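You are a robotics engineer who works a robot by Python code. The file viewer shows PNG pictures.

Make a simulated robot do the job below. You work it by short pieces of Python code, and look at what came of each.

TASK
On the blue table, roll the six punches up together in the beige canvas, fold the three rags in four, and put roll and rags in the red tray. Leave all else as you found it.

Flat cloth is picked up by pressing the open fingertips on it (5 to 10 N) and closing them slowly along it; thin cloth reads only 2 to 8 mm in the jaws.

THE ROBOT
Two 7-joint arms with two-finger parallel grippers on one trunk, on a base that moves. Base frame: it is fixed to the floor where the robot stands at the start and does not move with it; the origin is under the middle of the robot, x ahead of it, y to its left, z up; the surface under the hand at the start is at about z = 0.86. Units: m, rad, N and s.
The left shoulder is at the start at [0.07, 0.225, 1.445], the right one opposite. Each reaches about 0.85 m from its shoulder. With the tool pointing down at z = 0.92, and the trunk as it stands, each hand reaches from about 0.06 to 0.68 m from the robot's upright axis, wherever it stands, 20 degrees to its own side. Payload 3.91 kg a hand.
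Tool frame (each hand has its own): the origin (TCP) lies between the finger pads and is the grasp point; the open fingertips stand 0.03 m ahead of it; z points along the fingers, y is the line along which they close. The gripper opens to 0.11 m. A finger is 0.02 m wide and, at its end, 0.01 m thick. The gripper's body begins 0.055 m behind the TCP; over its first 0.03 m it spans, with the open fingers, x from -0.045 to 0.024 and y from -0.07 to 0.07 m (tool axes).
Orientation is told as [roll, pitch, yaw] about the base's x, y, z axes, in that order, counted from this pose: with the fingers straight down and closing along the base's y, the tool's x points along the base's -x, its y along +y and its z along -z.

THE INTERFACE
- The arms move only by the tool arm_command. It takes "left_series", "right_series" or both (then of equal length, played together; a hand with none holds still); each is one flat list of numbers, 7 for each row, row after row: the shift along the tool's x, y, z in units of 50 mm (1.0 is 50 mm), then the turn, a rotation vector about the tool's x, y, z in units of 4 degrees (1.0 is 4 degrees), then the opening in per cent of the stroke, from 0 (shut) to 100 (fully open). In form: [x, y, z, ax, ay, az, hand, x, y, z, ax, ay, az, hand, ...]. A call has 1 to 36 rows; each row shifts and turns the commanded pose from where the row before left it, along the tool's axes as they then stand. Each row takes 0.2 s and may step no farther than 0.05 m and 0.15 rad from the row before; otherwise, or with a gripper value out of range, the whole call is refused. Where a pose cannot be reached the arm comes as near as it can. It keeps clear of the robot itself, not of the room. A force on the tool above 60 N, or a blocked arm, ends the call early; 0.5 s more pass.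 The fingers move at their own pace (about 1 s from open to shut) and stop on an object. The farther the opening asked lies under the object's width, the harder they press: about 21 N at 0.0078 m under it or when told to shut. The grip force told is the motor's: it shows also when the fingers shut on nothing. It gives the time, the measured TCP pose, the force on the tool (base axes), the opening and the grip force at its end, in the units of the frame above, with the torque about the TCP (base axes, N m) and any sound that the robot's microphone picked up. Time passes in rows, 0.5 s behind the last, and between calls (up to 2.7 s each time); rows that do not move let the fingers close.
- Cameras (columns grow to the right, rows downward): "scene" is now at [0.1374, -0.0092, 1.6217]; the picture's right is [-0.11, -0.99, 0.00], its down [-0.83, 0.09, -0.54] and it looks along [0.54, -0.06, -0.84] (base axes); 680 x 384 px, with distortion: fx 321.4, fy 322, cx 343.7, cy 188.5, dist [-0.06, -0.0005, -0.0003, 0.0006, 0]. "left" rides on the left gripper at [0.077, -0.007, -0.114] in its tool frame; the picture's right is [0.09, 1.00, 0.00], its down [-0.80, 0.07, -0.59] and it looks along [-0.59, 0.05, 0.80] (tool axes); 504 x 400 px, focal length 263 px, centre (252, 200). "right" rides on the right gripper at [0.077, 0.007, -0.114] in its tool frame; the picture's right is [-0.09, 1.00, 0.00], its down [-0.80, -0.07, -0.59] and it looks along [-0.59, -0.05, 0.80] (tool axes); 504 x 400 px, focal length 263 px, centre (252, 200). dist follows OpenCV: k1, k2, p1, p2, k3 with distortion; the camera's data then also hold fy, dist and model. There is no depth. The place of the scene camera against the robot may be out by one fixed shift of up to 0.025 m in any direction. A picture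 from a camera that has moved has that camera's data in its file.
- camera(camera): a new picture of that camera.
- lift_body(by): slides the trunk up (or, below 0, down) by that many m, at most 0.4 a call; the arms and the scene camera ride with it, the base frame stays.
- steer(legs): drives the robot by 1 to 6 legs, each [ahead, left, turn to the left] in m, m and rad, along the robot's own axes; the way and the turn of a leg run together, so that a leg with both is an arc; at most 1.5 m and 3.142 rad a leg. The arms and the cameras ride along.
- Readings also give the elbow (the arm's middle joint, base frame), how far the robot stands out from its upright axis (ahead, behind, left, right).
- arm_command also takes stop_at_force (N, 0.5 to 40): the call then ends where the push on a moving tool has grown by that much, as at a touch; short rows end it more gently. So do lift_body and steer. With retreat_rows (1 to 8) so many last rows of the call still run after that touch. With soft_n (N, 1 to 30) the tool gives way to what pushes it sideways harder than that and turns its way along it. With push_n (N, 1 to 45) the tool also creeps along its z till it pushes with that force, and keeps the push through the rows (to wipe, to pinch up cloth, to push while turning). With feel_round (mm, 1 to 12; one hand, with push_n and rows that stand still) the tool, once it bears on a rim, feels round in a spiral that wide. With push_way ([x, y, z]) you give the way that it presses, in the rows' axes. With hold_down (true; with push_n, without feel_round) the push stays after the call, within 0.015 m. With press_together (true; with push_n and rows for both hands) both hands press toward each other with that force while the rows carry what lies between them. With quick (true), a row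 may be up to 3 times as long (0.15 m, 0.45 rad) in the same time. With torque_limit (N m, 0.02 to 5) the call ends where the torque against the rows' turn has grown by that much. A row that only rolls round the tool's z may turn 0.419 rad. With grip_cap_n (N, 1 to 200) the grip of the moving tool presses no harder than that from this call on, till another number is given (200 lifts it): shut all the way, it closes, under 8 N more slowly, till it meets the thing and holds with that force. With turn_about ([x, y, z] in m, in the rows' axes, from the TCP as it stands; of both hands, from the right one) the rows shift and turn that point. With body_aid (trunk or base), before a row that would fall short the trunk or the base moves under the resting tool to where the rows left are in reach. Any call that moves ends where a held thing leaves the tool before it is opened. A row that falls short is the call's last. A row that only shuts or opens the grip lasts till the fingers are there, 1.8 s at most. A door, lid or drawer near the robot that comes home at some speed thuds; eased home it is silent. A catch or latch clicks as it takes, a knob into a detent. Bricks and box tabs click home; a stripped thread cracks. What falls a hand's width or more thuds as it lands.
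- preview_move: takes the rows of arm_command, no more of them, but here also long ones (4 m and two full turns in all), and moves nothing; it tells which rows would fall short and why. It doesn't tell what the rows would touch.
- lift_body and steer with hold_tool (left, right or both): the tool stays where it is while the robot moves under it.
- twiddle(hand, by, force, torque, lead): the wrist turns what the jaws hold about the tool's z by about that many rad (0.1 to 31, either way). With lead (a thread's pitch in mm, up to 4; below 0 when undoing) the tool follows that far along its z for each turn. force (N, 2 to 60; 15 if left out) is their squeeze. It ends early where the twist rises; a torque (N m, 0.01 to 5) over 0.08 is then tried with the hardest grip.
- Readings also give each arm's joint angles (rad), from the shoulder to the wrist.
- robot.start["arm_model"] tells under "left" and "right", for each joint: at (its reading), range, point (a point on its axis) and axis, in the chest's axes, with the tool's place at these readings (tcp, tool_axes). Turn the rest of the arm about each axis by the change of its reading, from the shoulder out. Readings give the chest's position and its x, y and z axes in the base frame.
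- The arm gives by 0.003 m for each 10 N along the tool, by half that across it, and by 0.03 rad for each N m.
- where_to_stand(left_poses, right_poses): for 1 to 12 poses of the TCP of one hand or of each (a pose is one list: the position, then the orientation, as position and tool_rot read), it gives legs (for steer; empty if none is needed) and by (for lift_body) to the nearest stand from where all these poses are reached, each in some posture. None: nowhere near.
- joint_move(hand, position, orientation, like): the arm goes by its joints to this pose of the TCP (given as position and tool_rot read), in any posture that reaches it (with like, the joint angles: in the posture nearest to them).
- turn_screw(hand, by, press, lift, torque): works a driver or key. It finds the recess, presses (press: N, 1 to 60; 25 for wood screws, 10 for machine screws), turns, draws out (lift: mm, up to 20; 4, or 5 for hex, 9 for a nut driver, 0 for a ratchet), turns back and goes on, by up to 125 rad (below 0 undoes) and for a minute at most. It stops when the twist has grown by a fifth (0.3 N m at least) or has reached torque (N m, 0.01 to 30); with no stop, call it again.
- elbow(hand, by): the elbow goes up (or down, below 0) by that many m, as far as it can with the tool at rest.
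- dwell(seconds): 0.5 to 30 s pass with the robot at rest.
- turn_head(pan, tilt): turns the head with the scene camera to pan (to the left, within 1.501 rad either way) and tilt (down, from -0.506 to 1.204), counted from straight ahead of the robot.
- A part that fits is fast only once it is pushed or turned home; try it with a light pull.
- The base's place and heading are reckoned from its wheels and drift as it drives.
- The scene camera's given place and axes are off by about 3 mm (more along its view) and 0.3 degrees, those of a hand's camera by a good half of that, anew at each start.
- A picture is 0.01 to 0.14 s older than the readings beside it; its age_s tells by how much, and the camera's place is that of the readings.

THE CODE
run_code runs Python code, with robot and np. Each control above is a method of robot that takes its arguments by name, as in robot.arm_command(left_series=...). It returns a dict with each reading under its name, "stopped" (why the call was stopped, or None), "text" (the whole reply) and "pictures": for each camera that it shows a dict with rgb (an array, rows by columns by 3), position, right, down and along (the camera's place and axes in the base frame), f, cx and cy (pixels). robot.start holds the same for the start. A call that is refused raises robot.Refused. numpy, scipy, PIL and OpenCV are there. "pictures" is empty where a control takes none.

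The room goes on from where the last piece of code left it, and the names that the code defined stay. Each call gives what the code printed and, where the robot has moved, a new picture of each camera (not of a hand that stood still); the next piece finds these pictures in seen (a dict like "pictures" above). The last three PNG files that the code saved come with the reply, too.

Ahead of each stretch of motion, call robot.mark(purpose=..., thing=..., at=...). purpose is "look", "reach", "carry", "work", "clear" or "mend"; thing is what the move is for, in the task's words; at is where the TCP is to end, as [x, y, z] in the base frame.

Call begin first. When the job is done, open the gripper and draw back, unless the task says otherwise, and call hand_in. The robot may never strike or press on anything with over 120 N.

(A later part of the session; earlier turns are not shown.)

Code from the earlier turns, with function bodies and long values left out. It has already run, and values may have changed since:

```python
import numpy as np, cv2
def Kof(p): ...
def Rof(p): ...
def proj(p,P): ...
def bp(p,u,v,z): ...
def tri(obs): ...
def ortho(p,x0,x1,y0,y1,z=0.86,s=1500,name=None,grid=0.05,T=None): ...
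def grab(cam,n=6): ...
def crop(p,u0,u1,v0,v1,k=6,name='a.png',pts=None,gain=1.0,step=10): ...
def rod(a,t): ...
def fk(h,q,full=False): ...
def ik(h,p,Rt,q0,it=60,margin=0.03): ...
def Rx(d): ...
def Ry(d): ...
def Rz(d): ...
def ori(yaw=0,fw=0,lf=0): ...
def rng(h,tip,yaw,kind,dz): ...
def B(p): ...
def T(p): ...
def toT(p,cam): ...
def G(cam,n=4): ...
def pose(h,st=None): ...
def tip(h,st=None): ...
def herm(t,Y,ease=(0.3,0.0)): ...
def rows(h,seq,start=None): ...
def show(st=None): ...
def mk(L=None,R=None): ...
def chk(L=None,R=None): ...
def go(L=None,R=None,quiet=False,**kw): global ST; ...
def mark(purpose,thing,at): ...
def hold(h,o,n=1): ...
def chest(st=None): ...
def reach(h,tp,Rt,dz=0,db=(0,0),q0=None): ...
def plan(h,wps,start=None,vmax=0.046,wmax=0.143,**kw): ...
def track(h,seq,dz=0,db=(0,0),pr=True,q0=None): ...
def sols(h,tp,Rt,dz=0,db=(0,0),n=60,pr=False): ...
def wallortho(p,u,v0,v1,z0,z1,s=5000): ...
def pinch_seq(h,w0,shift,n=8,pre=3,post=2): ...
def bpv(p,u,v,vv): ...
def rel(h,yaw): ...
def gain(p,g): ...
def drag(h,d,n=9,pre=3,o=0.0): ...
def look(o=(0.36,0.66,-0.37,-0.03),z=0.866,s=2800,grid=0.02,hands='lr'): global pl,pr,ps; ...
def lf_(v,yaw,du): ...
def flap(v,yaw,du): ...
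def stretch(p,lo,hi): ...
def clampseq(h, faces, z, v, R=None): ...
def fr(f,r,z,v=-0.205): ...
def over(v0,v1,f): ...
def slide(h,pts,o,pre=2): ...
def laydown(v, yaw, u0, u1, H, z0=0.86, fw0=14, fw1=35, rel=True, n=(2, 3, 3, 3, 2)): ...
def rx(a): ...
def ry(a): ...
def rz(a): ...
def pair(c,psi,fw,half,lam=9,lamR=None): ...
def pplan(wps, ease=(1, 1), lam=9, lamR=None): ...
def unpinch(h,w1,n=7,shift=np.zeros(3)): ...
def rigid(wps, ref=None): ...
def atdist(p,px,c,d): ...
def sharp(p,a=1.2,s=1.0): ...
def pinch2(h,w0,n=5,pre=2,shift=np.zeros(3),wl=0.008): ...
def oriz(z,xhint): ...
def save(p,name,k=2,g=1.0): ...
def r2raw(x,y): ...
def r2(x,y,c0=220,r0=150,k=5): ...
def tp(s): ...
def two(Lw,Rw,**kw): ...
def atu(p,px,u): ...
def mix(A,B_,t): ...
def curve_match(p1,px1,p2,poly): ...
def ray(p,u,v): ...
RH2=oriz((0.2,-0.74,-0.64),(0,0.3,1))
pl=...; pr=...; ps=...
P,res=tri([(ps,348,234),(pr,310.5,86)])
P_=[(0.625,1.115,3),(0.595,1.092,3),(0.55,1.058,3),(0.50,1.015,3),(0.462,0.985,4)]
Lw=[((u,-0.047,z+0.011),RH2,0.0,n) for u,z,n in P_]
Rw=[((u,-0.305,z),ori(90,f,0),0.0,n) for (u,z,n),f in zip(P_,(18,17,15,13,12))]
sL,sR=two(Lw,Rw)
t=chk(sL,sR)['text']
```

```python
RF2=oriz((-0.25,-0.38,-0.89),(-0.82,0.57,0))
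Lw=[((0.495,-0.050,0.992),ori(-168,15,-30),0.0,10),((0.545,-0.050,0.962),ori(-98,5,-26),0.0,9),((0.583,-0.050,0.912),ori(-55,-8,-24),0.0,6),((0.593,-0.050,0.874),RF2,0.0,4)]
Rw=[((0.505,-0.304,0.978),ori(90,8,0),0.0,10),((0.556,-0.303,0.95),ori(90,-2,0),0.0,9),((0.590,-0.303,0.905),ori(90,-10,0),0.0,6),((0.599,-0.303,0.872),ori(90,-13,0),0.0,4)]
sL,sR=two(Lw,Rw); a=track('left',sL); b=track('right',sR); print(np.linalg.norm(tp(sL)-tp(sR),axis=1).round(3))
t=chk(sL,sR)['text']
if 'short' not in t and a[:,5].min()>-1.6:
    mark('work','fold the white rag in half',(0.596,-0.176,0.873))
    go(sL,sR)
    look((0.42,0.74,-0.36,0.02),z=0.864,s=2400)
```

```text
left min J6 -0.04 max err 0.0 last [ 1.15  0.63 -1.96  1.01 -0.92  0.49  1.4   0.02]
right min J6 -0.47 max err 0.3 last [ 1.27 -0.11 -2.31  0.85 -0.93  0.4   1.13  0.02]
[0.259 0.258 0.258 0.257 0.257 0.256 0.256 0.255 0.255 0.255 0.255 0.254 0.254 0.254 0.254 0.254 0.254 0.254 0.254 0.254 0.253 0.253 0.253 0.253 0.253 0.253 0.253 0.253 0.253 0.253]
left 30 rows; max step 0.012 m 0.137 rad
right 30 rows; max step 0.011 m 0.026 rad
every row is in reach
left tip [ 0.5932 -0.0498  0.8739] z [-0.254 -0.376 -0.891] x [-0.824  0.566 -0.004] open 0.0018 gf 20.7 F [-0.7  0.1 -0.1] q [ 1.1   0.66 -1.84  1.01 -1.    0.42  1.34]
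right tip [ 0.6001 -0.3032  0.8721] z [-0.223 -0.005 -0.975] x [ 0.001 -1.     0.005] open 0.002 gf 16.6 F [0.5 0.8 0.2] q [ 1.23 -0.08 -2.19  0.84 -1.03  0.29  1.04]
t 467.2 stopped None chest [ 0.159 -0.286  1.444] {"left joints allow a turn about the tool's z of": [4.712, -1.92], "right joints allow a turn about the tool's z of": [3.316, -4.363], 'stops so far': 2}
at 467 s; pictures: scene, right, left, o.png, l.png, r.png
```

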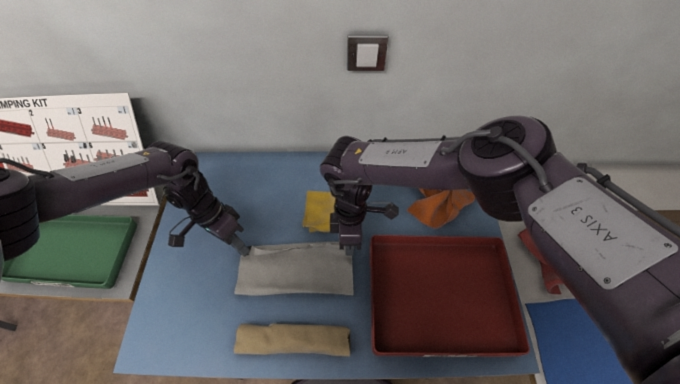

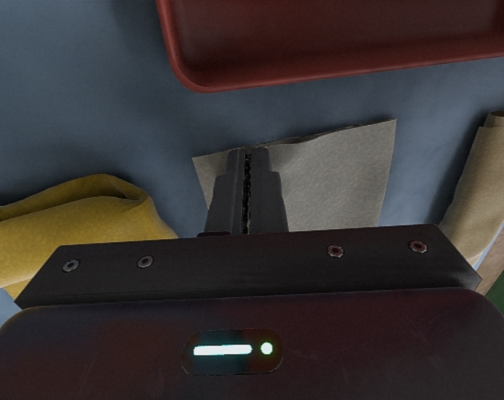

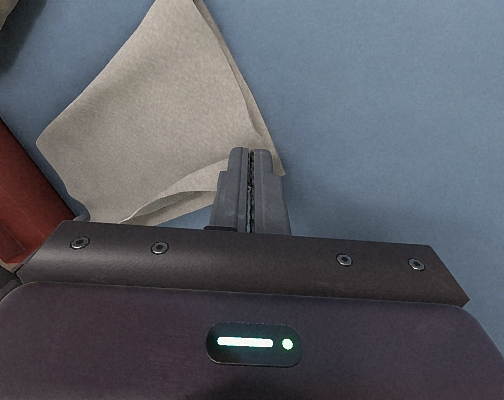

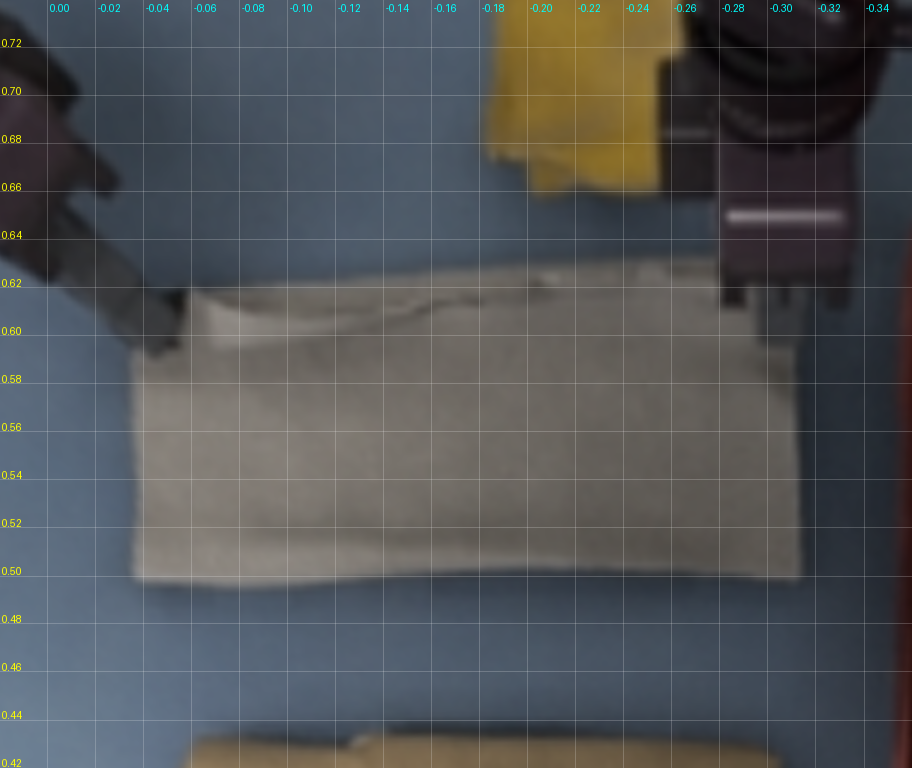

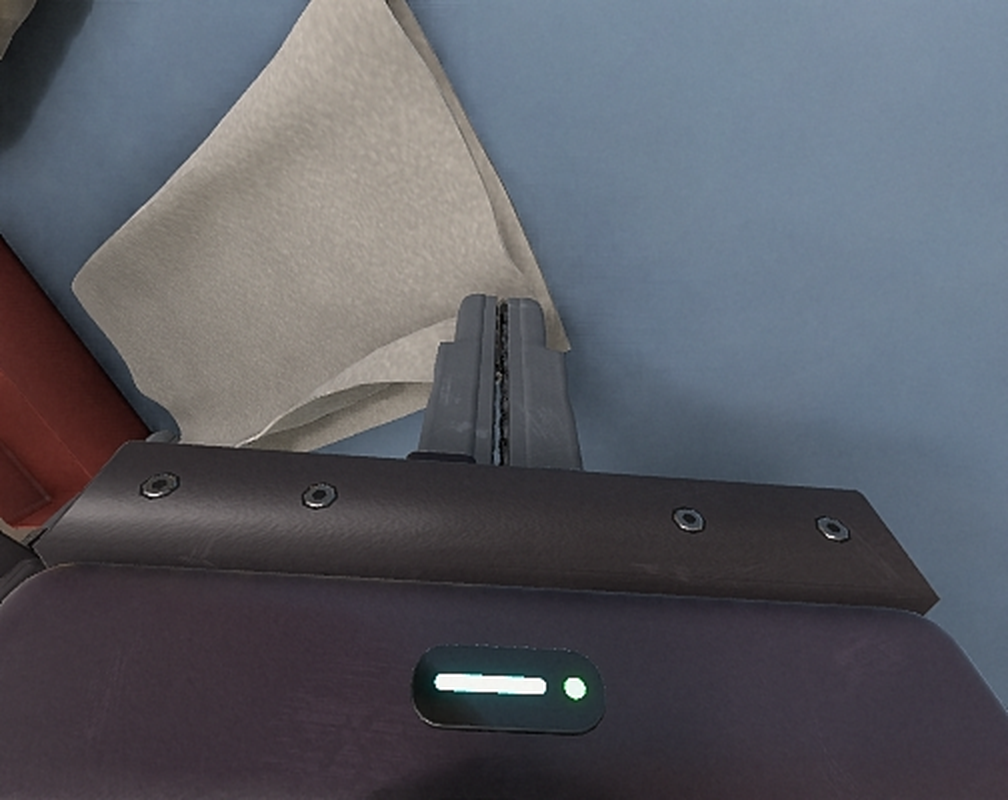

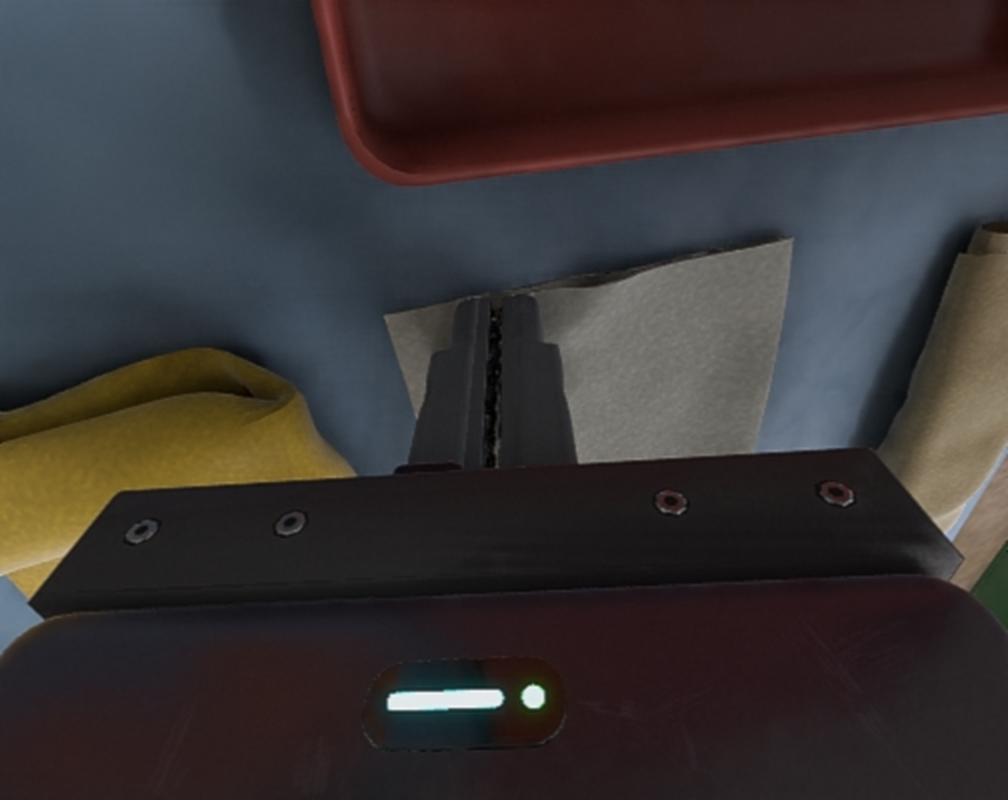

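```python
a0=np.array((0.579,-0.049,0.872))
Lw=[(a0,RF2,0.0,3),(a0+(0.002,0.002,0.002),RF2,0.014,3),(a0+(0.024,0.022,0.003),RF2,0.016,3),((0.615,-0.015,0.945),ori(-80,-5,-15),0.035,6),((0.62,-0.03,0.975),ori(-165,0,-8),0.05,10)]
Rw=[((0.594,-0.303,0.870),ori(90,-13,0),0.0,3),((0.597,-0.303,0.872),ori(90,-11,0),0.016,3),((0.625,-0.303,0.873),ori(90,-8,0),0.018,3),((0.61,-0.315,0.945),ori(70,0,0),0.035,6),((0.55,-0.33,0.975),ori(35,8,0),0.05,10)]
sL,sR=two(Lw,Rw); _=track('left',sL); _=track('right',sR); print(len(sL))
t=chk(sL,sR)['text']
if 'short' not in t:
    mark('clear','half-folded white rag',(0.585,-0.18,0.975))
    go(sL,sR)
    look((0.42,0.74,-0.36,0.02),z=0.864,s=2400,hands='l')
    ortho(pl,0.47,0.66,-0.33,-0.01,z=0.864,s=3200,name='a.png',grid=0.02)
```

```text
left min J6 0.11 max err 0.3 last [ 1.63  0.82 -2.27  1.62 -0.81  0.11 -0.52  0.17]
right min J6 -0.43 max err 0.3 last [ 1.34  0.36 -1.91  1.77 -1.17 -0.43  2.34  0.15]
29
left 29 rows; max step 0.013 m 0.141 rad
right 29 rows; max step 0.013 m 0.058 rad
every row is in reach
left tip [ 0.6197 -0.0294  0.9746] z [ 0.001 -0.14  -0.99 ] x [ 0.967  0.254 -0.035] open 0.0506 gf 0.1 F [-0.9 -1.3 -2.5] q [ 1.61  0.85 -2.23  1.63 -0.84  0.09 -0.54]
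right tip [ 0.5496 -0.3305  0.9751] z [ 0.138 -0.003 -0.99 ] x [-0.812 -0.573 -0.112] open 0.0486 gf 0.0 F [1.1 0.3 0.1] q [ 1.33  0.36 -1.89  1.78 -1.19 -0.44  2.35]
t 473.7 stopped None chest [ 0.159 -0.287  1.443] {"left joints allow a turn about the tool's z of": [2.618, -3.84], "right joints allow a turn about the tool's z of": [0.873, -5.76], 'stops so far': 2}
at 474 s; pictures: scene, right, left, o.png, l.png, a.png
```

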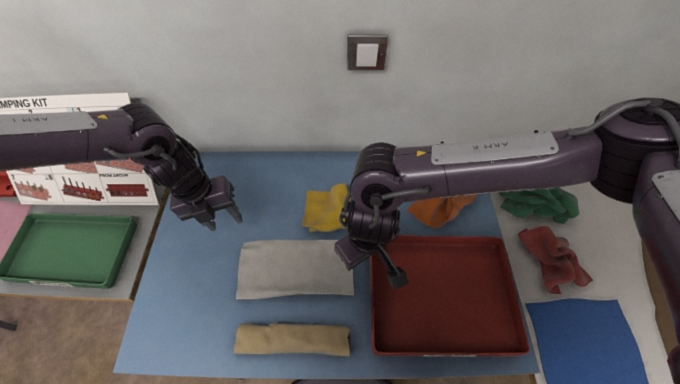

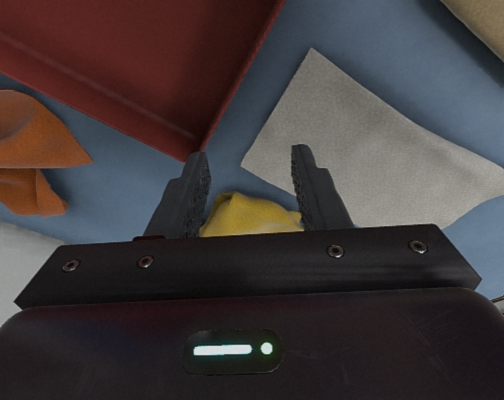

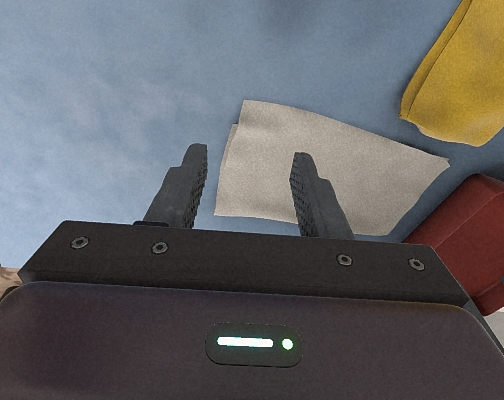

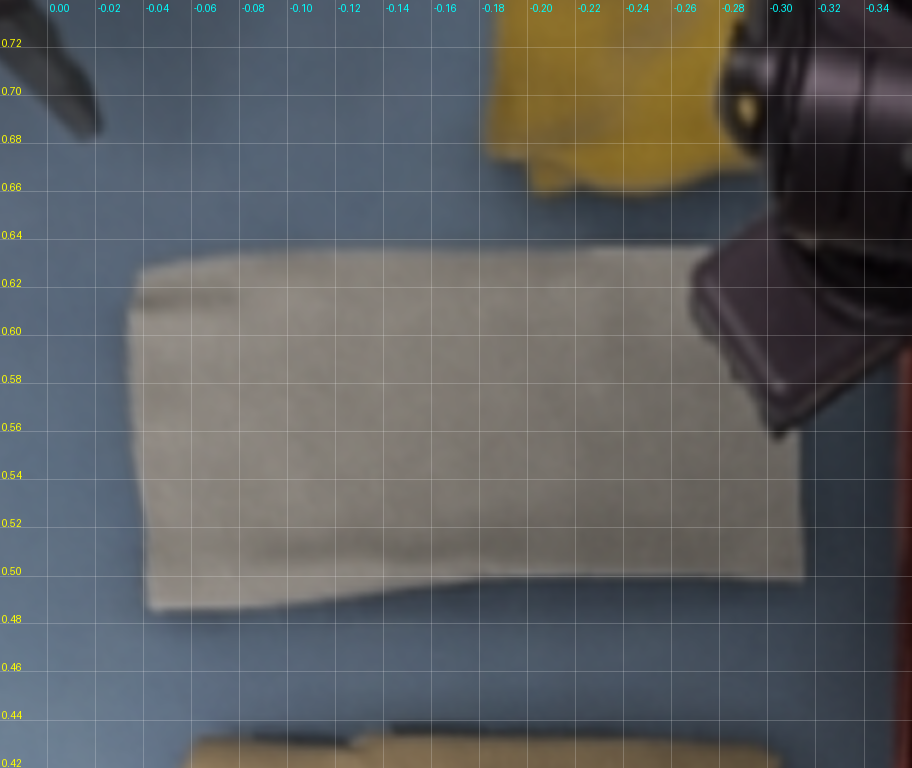

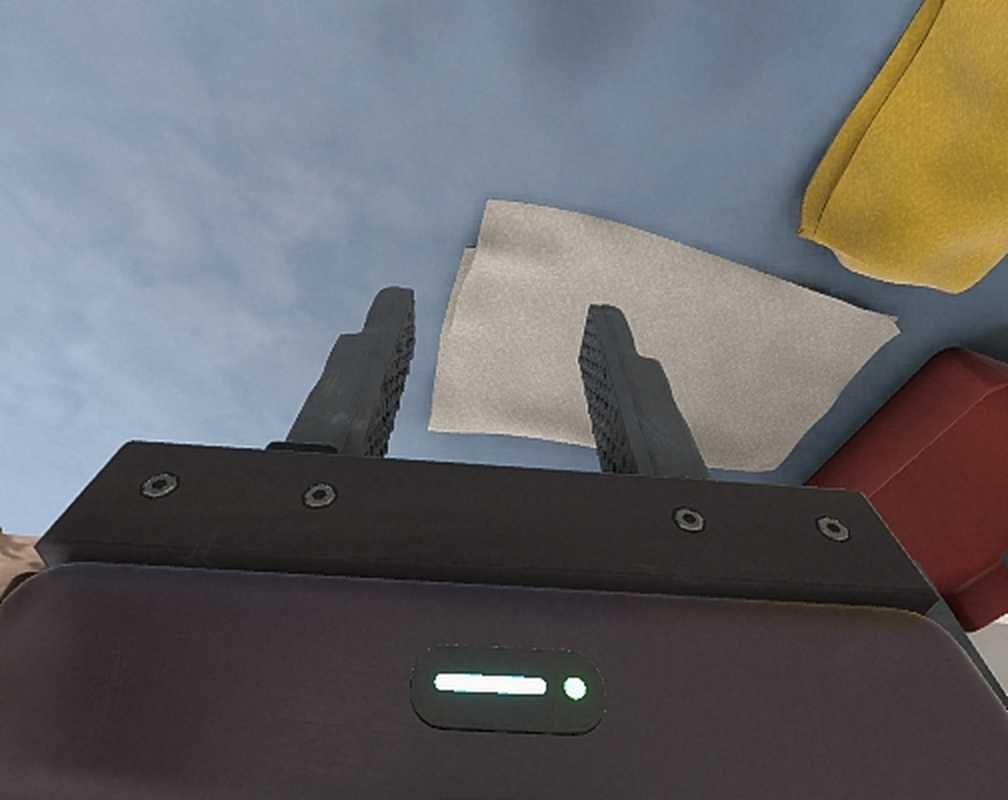

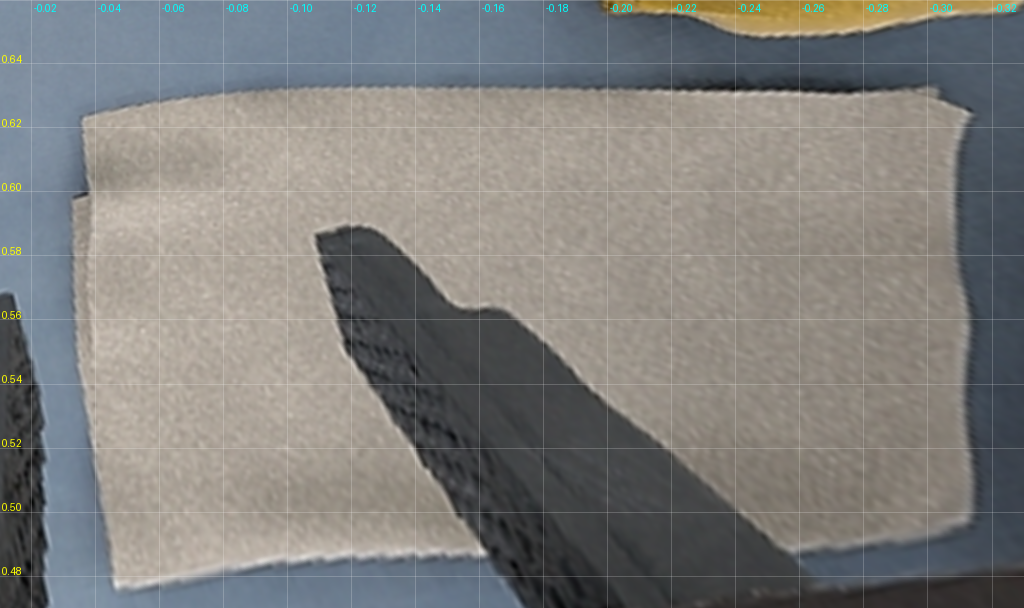

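```python
Lw=[((0.545,-0.08,0.905),ori(-180,0,0),0.055,5),((0.535,-0.087,0.872),ori(-180,0,0),0.055,3)]
Rw=[((0.538,-0.265,0.905),ori(0,0,0),0.055,5),((0.535,-0.255,0.872),ori(0,0,0),0.055,3)]
sL,sR=two(Lw,Rw); a=track('left',sL); b=track('right',sR); t=chk(sL,sR)['text']
def drag(h,d,o,n=6,pre=4):
    p,Rm=pose(h); d=np.array(d,float)
    return [(p,Rm,o)]*pre+[(p+d*(i+1)/n,Rm,o) for i in range(n)]
if 'short' not in t:
    mark('mend','top layer of the white rag',(0.535,-0.17,0.872))
    go(sL,sR,quiet=True)
    mark('mend','top layer of the white rag',(0.508,-0.17,0.863))
    go(drag('left',(-0.037,0,0),0.055),drag('right',(-0.018,0,0),0.055),push_n=4)
    look((0.42,0.74,-0.36,0.02),z=0.864,s=2400)
```

```text
left min J6 -0.22 max err 0.2 last [ 1.37  0.6  -2.32  1.65 -0.72 -0.22 -0.56  0.11]
right min J6 -0.43 max err 0.3 last [ 1.05  0.06 -1.85  1.23 -1.1  -0.38  2.72  0.16]
left 9 rows; max step 0.023 m 0.065 rad
right 9 rows; max step 0.019 m 0.137 rad
every row is in reach
left tip [ 0.4979 -0.088   0.8628] z [ 0.005  0.    -1.   ] x [1.    0.002 0.005] open 0.0536 gf 0.1 F [ 3.5 -0.3  2.6] q [ 1.22  0.71 -2.17  1.72 -0.77 -0.38 -0.63]
right tip [ 0.5169 -0.2561  0.8641] z [-0.005 -0.    -1.   ] x [-1.    -0.002  0.005] open 0.0516 gf 0.0 F [-0.2 -0.6  0. ] q [ 1.03  0.07 -1.86  1.27 -1.09 -0.42  2.74]
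t 478.6 stopped None chest [ 0.158 -0.287  1.444] {"left joints allow a turn about the tool's z of": [2.443, -4.014], "right joints allow a turn about the tool's z of": [2.793, -6.283], 'stops so far': 2}
at 479 s; pictures: scene, right, left, o.png, l.png, r.png
```

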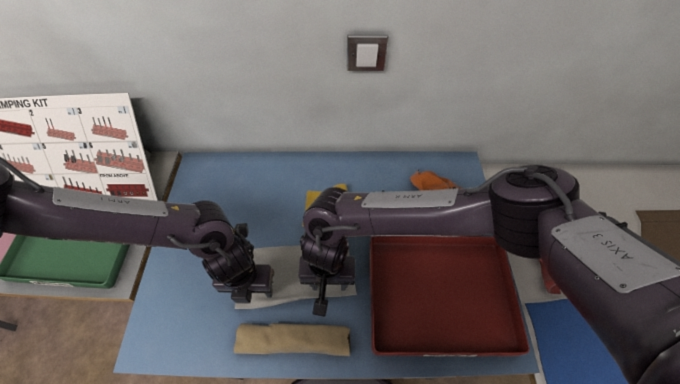

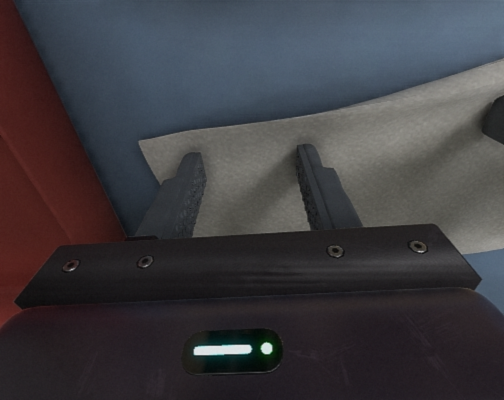

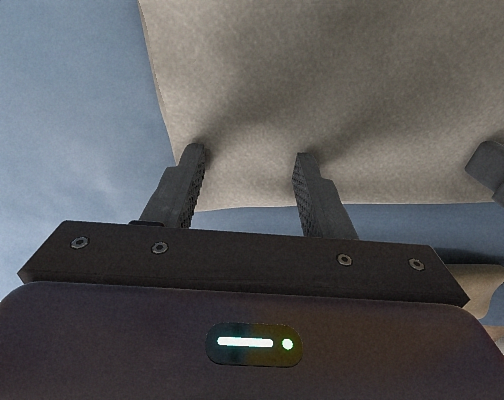

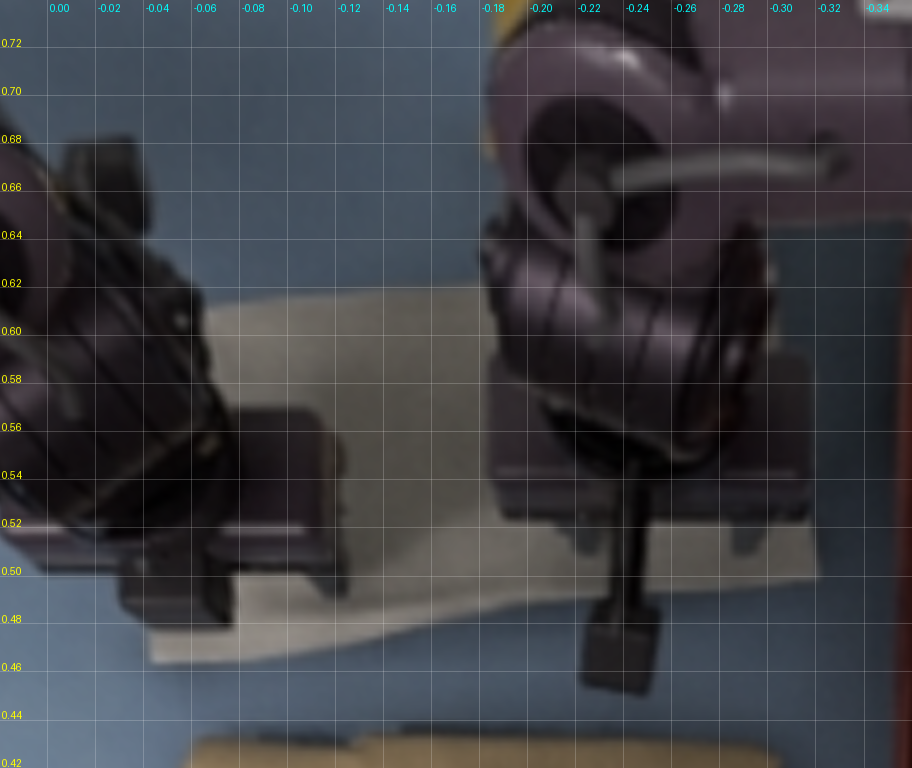

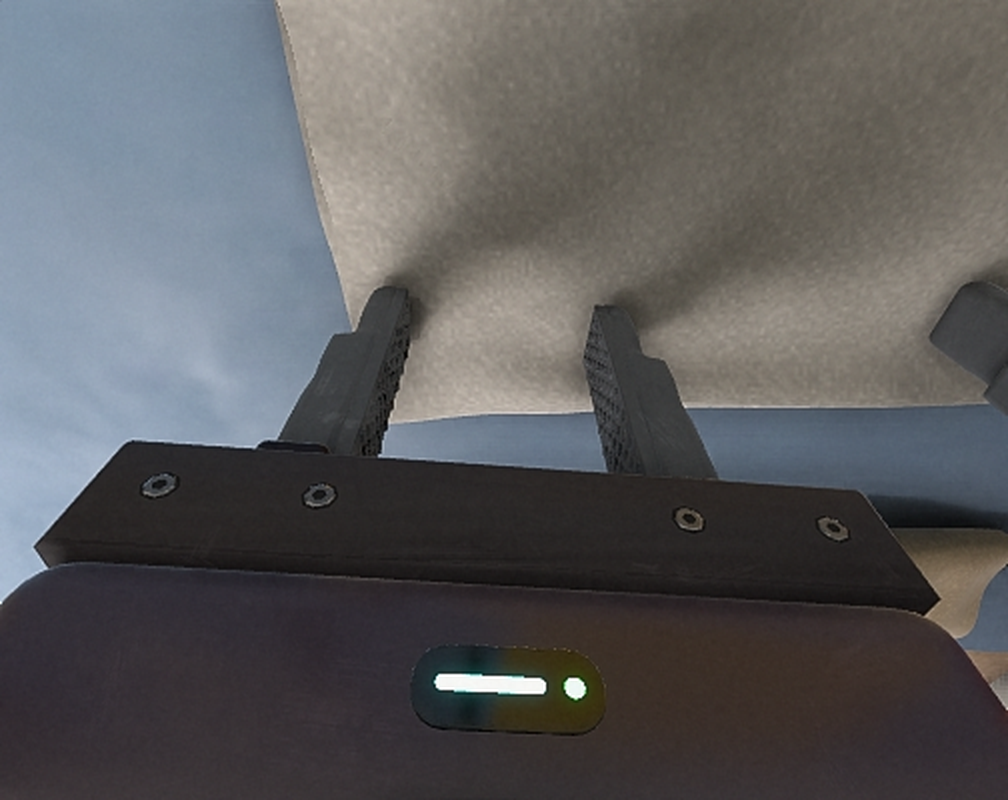

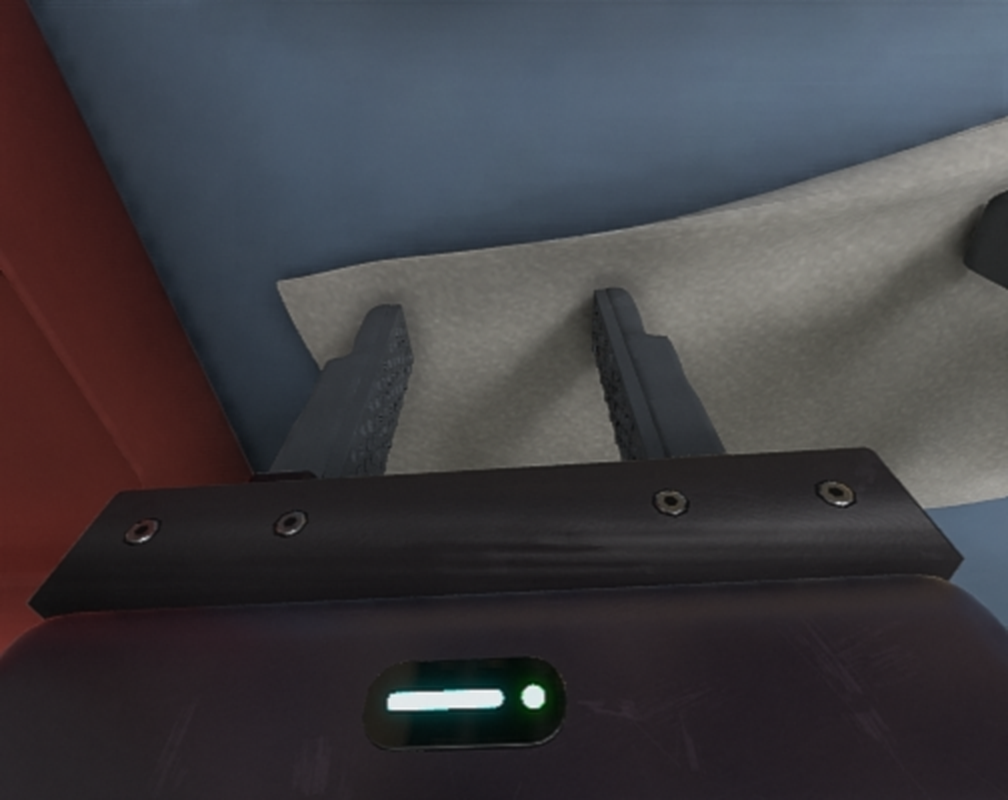

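```python
Lw=[((0.50,-0.088,0.885),ori(-180,0,0),0.05,2),((0.585,-0.13,0.915),ori(-180,-6,-2),0.05,5)]
Rw=[((0.517,-0.256,0.885),ori(0,0,0),0.05,2),((0.50,-0.27,0.915),ori(0,5,0),0.05,5)]
sL,sR=two(Lw,Rw); t=chk(sL,sR)['text']
if 'short' not in t:
    mark('reach','middle line of the half-folded white rag',(0.55,-0.18,0.915))
    go(sL,sR)
    look((0.42,0.74,-0.36,0.02),z=0.864,s=2400,hands='l')
    ortho(pl,0.50,0.66,-0.33,-0.01,z=0.863,s=3200,name='a.png',grid=0.02)
```

```text
left 7 rows; max step 0.027 m 0.028 rad
right 7 rows; max step 0.011 m 0.022 rad
every row is in reach
left tip [ 0.5846 -0.1291  0.9121] z [-0.108 -0.036 -0.993] x [ 0.994 -0.007 -0.108] open 0.0495 gf 0.1 F [-0.1 -0.3 -1.3] q [ 1.32  0.53 -2.03  1.47 -1.   -0.05 -0.64]
right tip [ 0.5    -0.2697  0.9149] z [ 0.092  0.004 -0.996] x [-0.996 -0.    -0.092] open 0.0497 gf 0.1 F [-0.3  0.7  1.1] q [ 1.08  0.18 -1.83  1.58 -1.19 -0.58  2.93]
t 481.2 stopped None chest [ 0.159 -0.287  1.444] {"left joints allow a turn about the tool's z of": [2.618, -4.014], "right joints allow a turn about the tool's z of": [0.349, -6.283], 'stops so far': 2}
at 481 s; pictures: scene, right, left, o.png, l.png, a.png
```

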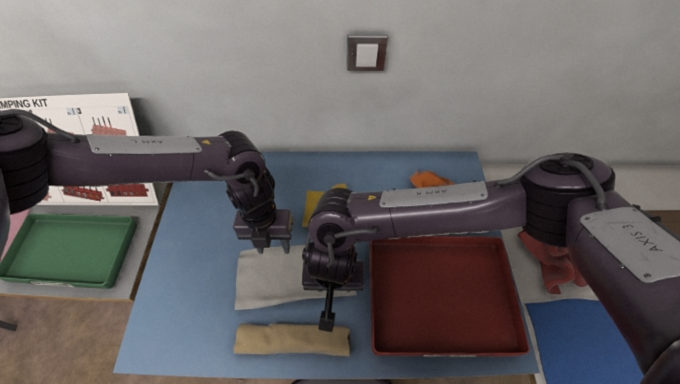

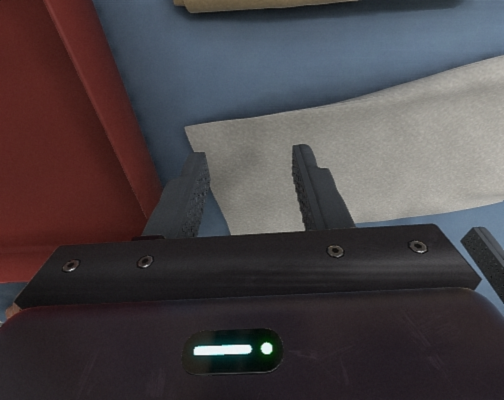

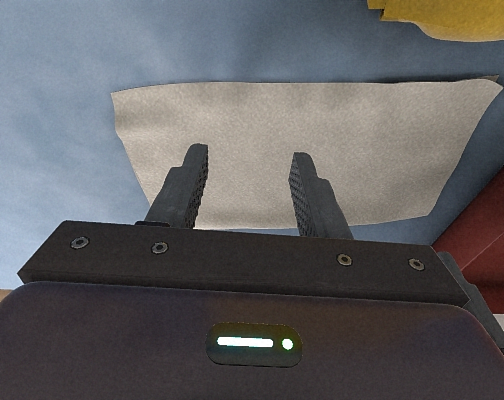

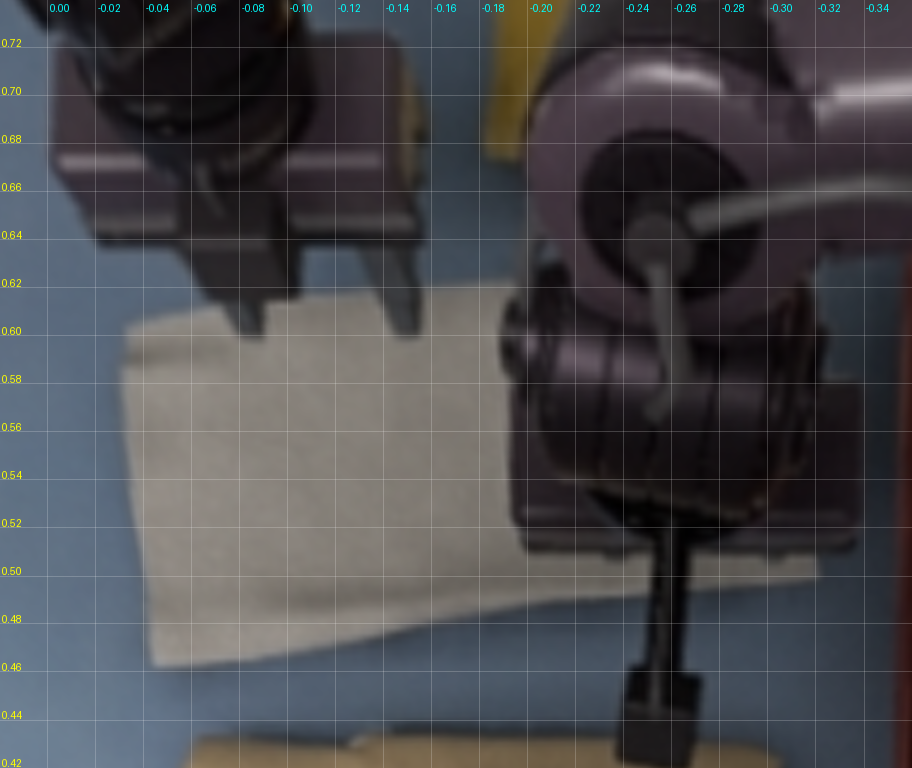

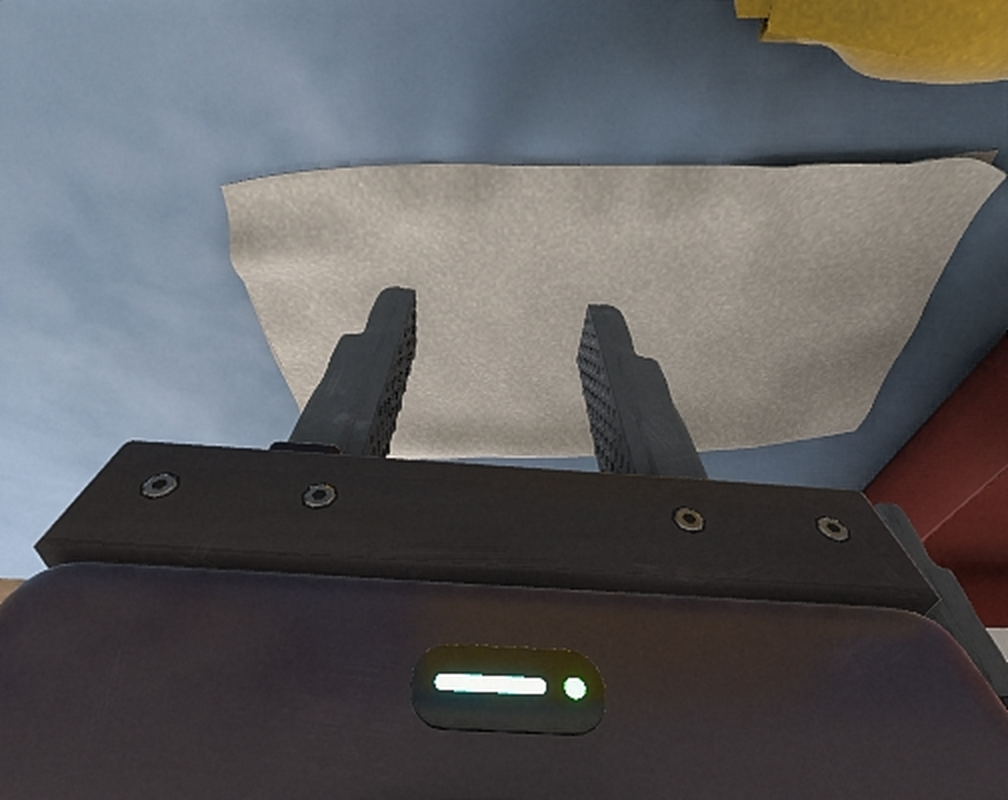

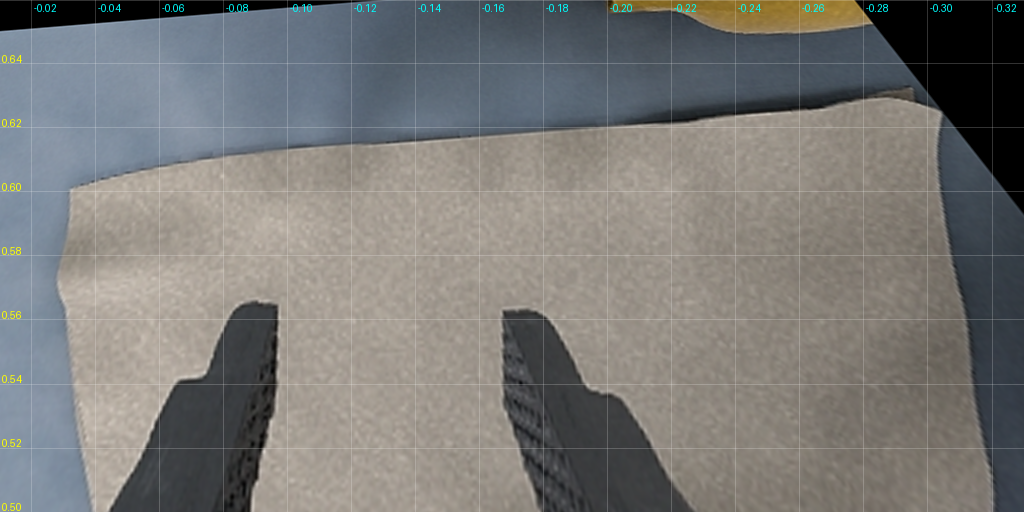

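```python
RLp=rz(6)@ori(-180,-7,0); RRp=rz(6)@ori(0,9,0)
pa=np.array((0.584,-0.1715,0.8705)); pb=np.array((0.498,-0.1808,0.872))
Lw=[(pa+(0.002,0.004,0.02),RLp,0.058,4),(pa,RLp,0.058,2)]
Rw=[(pb+(-0.003,-0.008,0.02),RRp,0.058,4),(pb,RRp,0.058,2)]
sL,sR=two(Lw,Rw); _=track('left',sL); _=track('right',sR); t=chk(sL,sR)['text']
if 'short' not in t:
    mark('reach','middle line of the half-folded white rag',(0.54,-0.176,0.87))
    go(sL,sR,quiet=True)
    mark('work','pinch the middle line of the white rag',(0.54,-0.176,0.862))
    go(pinch2('left',0.058,n=8,pre=6),pinch2('right',0.058,n=8,pre=6),push_n=10)
    look((0.42,0.74,-0.36,0.02),z=0.864,s=2400)
```

```text
left min J6 -0.05 max err 0.2 last [ 1.21  0.34 -2.02  1.25 -0.99 -0.05 -0.53  0.15]
right min J6 -0.61 max err 0.0 last [ 0.99 -0.13 -1.91  1.21 -1.06 -0.59  2.77  0.  ]
left 6 rows; max step 0.013 m 0.038 rad
right 6 rows; max step 0.026 m 0.040 rad
every row is in reach
left tip [ 0.5843 -0.1734  0.8636] z [-0.118 -0.016 -0.993] x [ 0.987  0.107 -0.119] open 0.01 gf 20.9 F [-0.6 -2.  10.7] q [ 1.2   0.33 -2.03  1.23 -0.97 -0.05 -0.52]
right tip [ 0.5006 -0.1799  0.8634] z [ 0.162  0.021 -0.987] x [-0.982 -0.098 -0.163] open 0.0046 gf 21.1 F [ 2.9 -0.7 10.4] q [ 0.91 -0.1  -1.82  1.18 -1.04 -0.68  2.66]
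t 490.5 stopped None chest [ 0.156 -0.288  1.444] {'left_mean force': [0.88, -0.67, 9.34], 'right_mean force': [1.21, -0.85, 8.69], "left joints allow a turn about the tool's z of": [2.793, -2.618], "right joints allow a turn about the tool's z of": [2.443, -1.92], 'stops so far': 2}
at 491 s; pictures: scene, right, left, o.png, l.png, r.png
```

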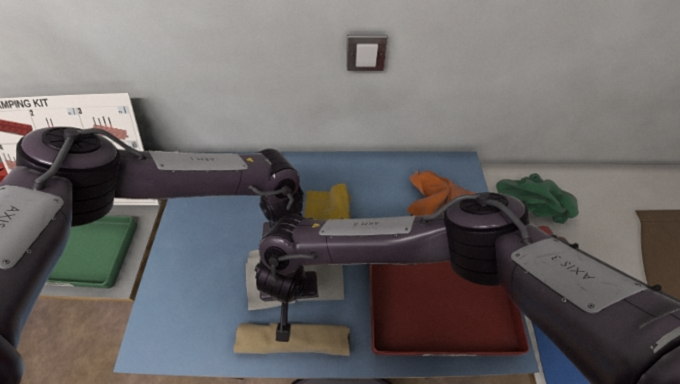

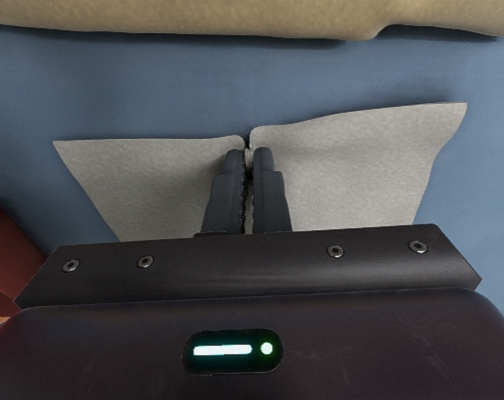

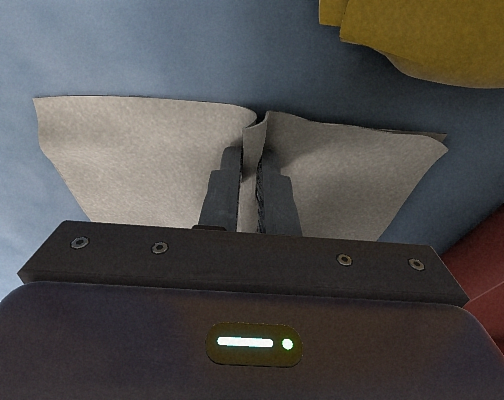

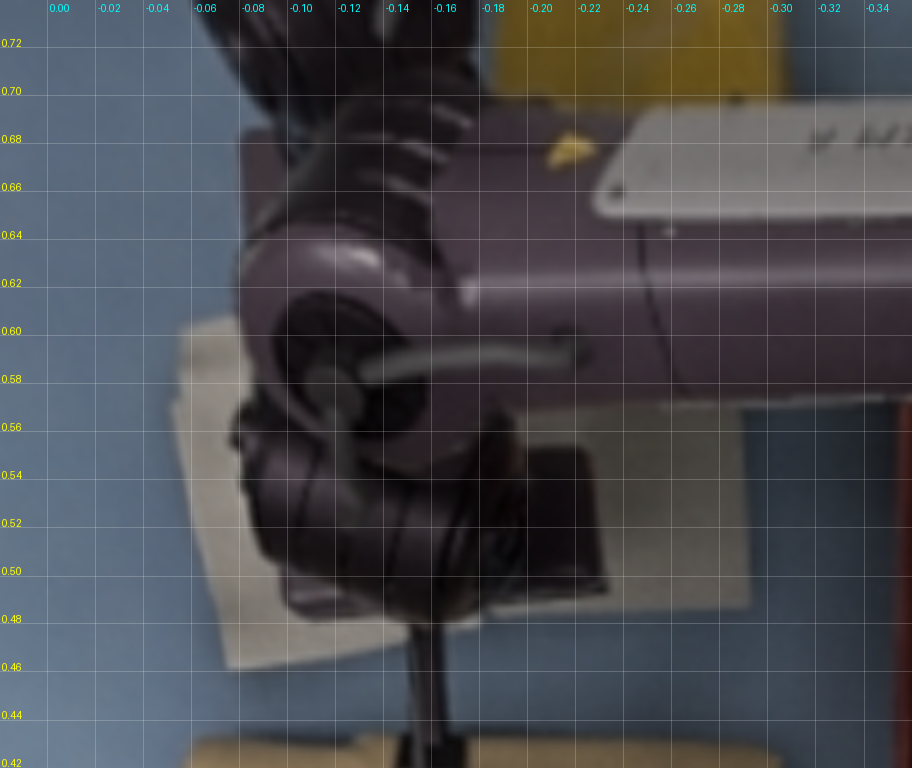

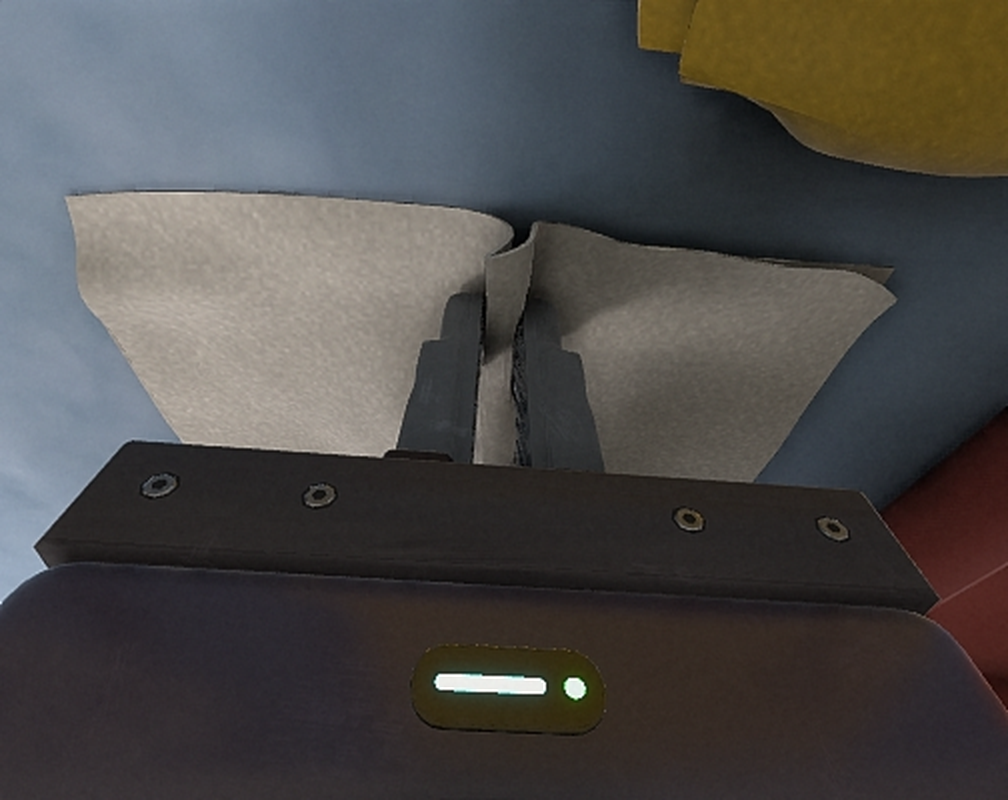

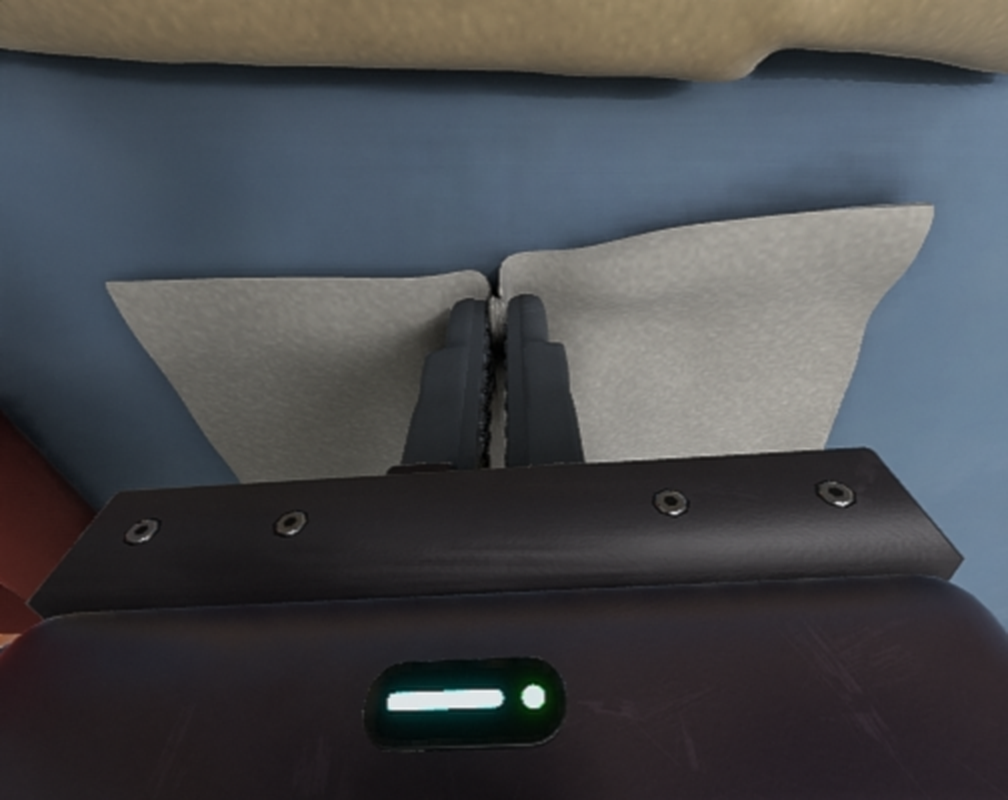

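```python
REF=(tip('left'),pose('left')[1],tip('right'),pose('right')[1]); c0=(REF[0]+REF[2])/2; ax=REF[0]-REF[2]; psi0=np.degrees(np.arctan2(ax[1],ax[0])); D=90-psi0; print(c0,psi0)
W1=[(c0+(0,0,0.03),0,0,0,0.0,3,0,0),(c0+(0.01,0.005,0.14),10,0,0,0.0,5,0,0)]
W2=[((0.66,-0.125,1.005),50,12,0,0.0,7,0,0),((0.81,-0.09,0.997),D,27,0,0.0,7,0,0)]
W3=[((0.785,-0.09,0.978),D,29,0,0.0,3,0,0),((0.752,-0.09,0.955),D,31,0,0.0,3,0,0),((0.72,-0.09,0.922),D,33,0,0.0,3,0,0),((0.696,-0.09,0.892),D,35,0,0.0,3,0,0),((0.683,-0.09,0.877),D,35,0,0.0,2,0,0)]
Lw,Rw=rigid(W1+W2+W3,REF); sL,sR=two(Lw,Rw); a=track('left',sL); b=track('right',sR); t=chk(sL,sR)['text'] if len(sL)<=36 else ''
if t and 'short' not in t:
    Lw,Rw=rigid(W1+W2,REF); sL,sR=two(Lw,Rw)
    mark('work','fold the white rag a second time',(0.81,-0.09,0.997))
    go(sL,sR)
    look((0.60,0.93,-0.32,0.06),z=0.864,s=2400)
    c=proj(ps,np.array((0.81,-0.09,0.93))).astype(int); crop(ps,c[0]-50,c[0]+50,c[1]-40,c[1]+40,k=9,name='o.png',gain=1.3)
```

```text
[ 0.54246694 -0.17668084  0.8635076 ] 4.436699523654196
left min J6 -0.45 max err 0.3 last [ 0.92  0.88 -1.85  1.49 -0.08 -0.45  0.25  0.1 ]
right min J6 -0.88 max err 0.3 last [ 0.65 -0.13 -1.43  0.84 -0.08 -0.82 -0.1   0.1 ]
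left 36 rows; max step 0.029 m 0.121 rad
right 36 rows; max step 0.032 m 0.121 rad
right hand would fall short: row 19, 21, 22 (row 19: the arm would meet the robot's body; short by 0.005 m and 0.017 rad; the last pose is in reach with the trunk moved by -0.35 m; with body_aid the robot looks for a place from which the rows are in reach)
at 491 s; pictures: scene
```

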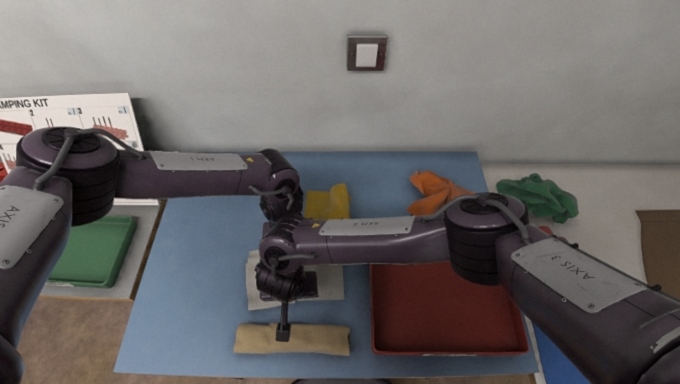

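```python
def mk(u0,vc,fw0,eR,eL=0):
    W2=[((0.655,(vc-0.17)/2,1.005),50,14,0,0.0,7,eL,eR),((u0,vc,0.997),D,fw0,0,0.0,7,eL,eR)]
    return W2
for u0,vc,fw0,eR,eL in [(0.81,-0.09,35,0,0),(0.79,-0.10,30,0,0),(0.81,-0.09,27,5,0),(0.81,-0.09,27,0,5)]:
    Lw,Rw=rigid(W1+mk(u0,vc,fw0,eR,eL),REF); sL,sR=two(Lw,Rw); print(u0,vc,fw0,eR,eL); t=chk(sL,sR)['text']
```

```text
0.81 -0.09 35 0 0
Traceback (most recent call last):
  File "code199", line 5, in <module>
    Lw,Rw=rigid(W1+mk(u0,vc,fw0,eR,eL),REF); sL,sR=two(Lw,Rw); print(u0,vc,fw0,eR,eL); t=chk(sL,sR)['text']
                                                                                         ~~~^^^^^^^
TypeError: mk() missing 2 required positional arguments: 'fw0' and 'eR'
at 491 s; pictures: none, as the robot has not moved
```

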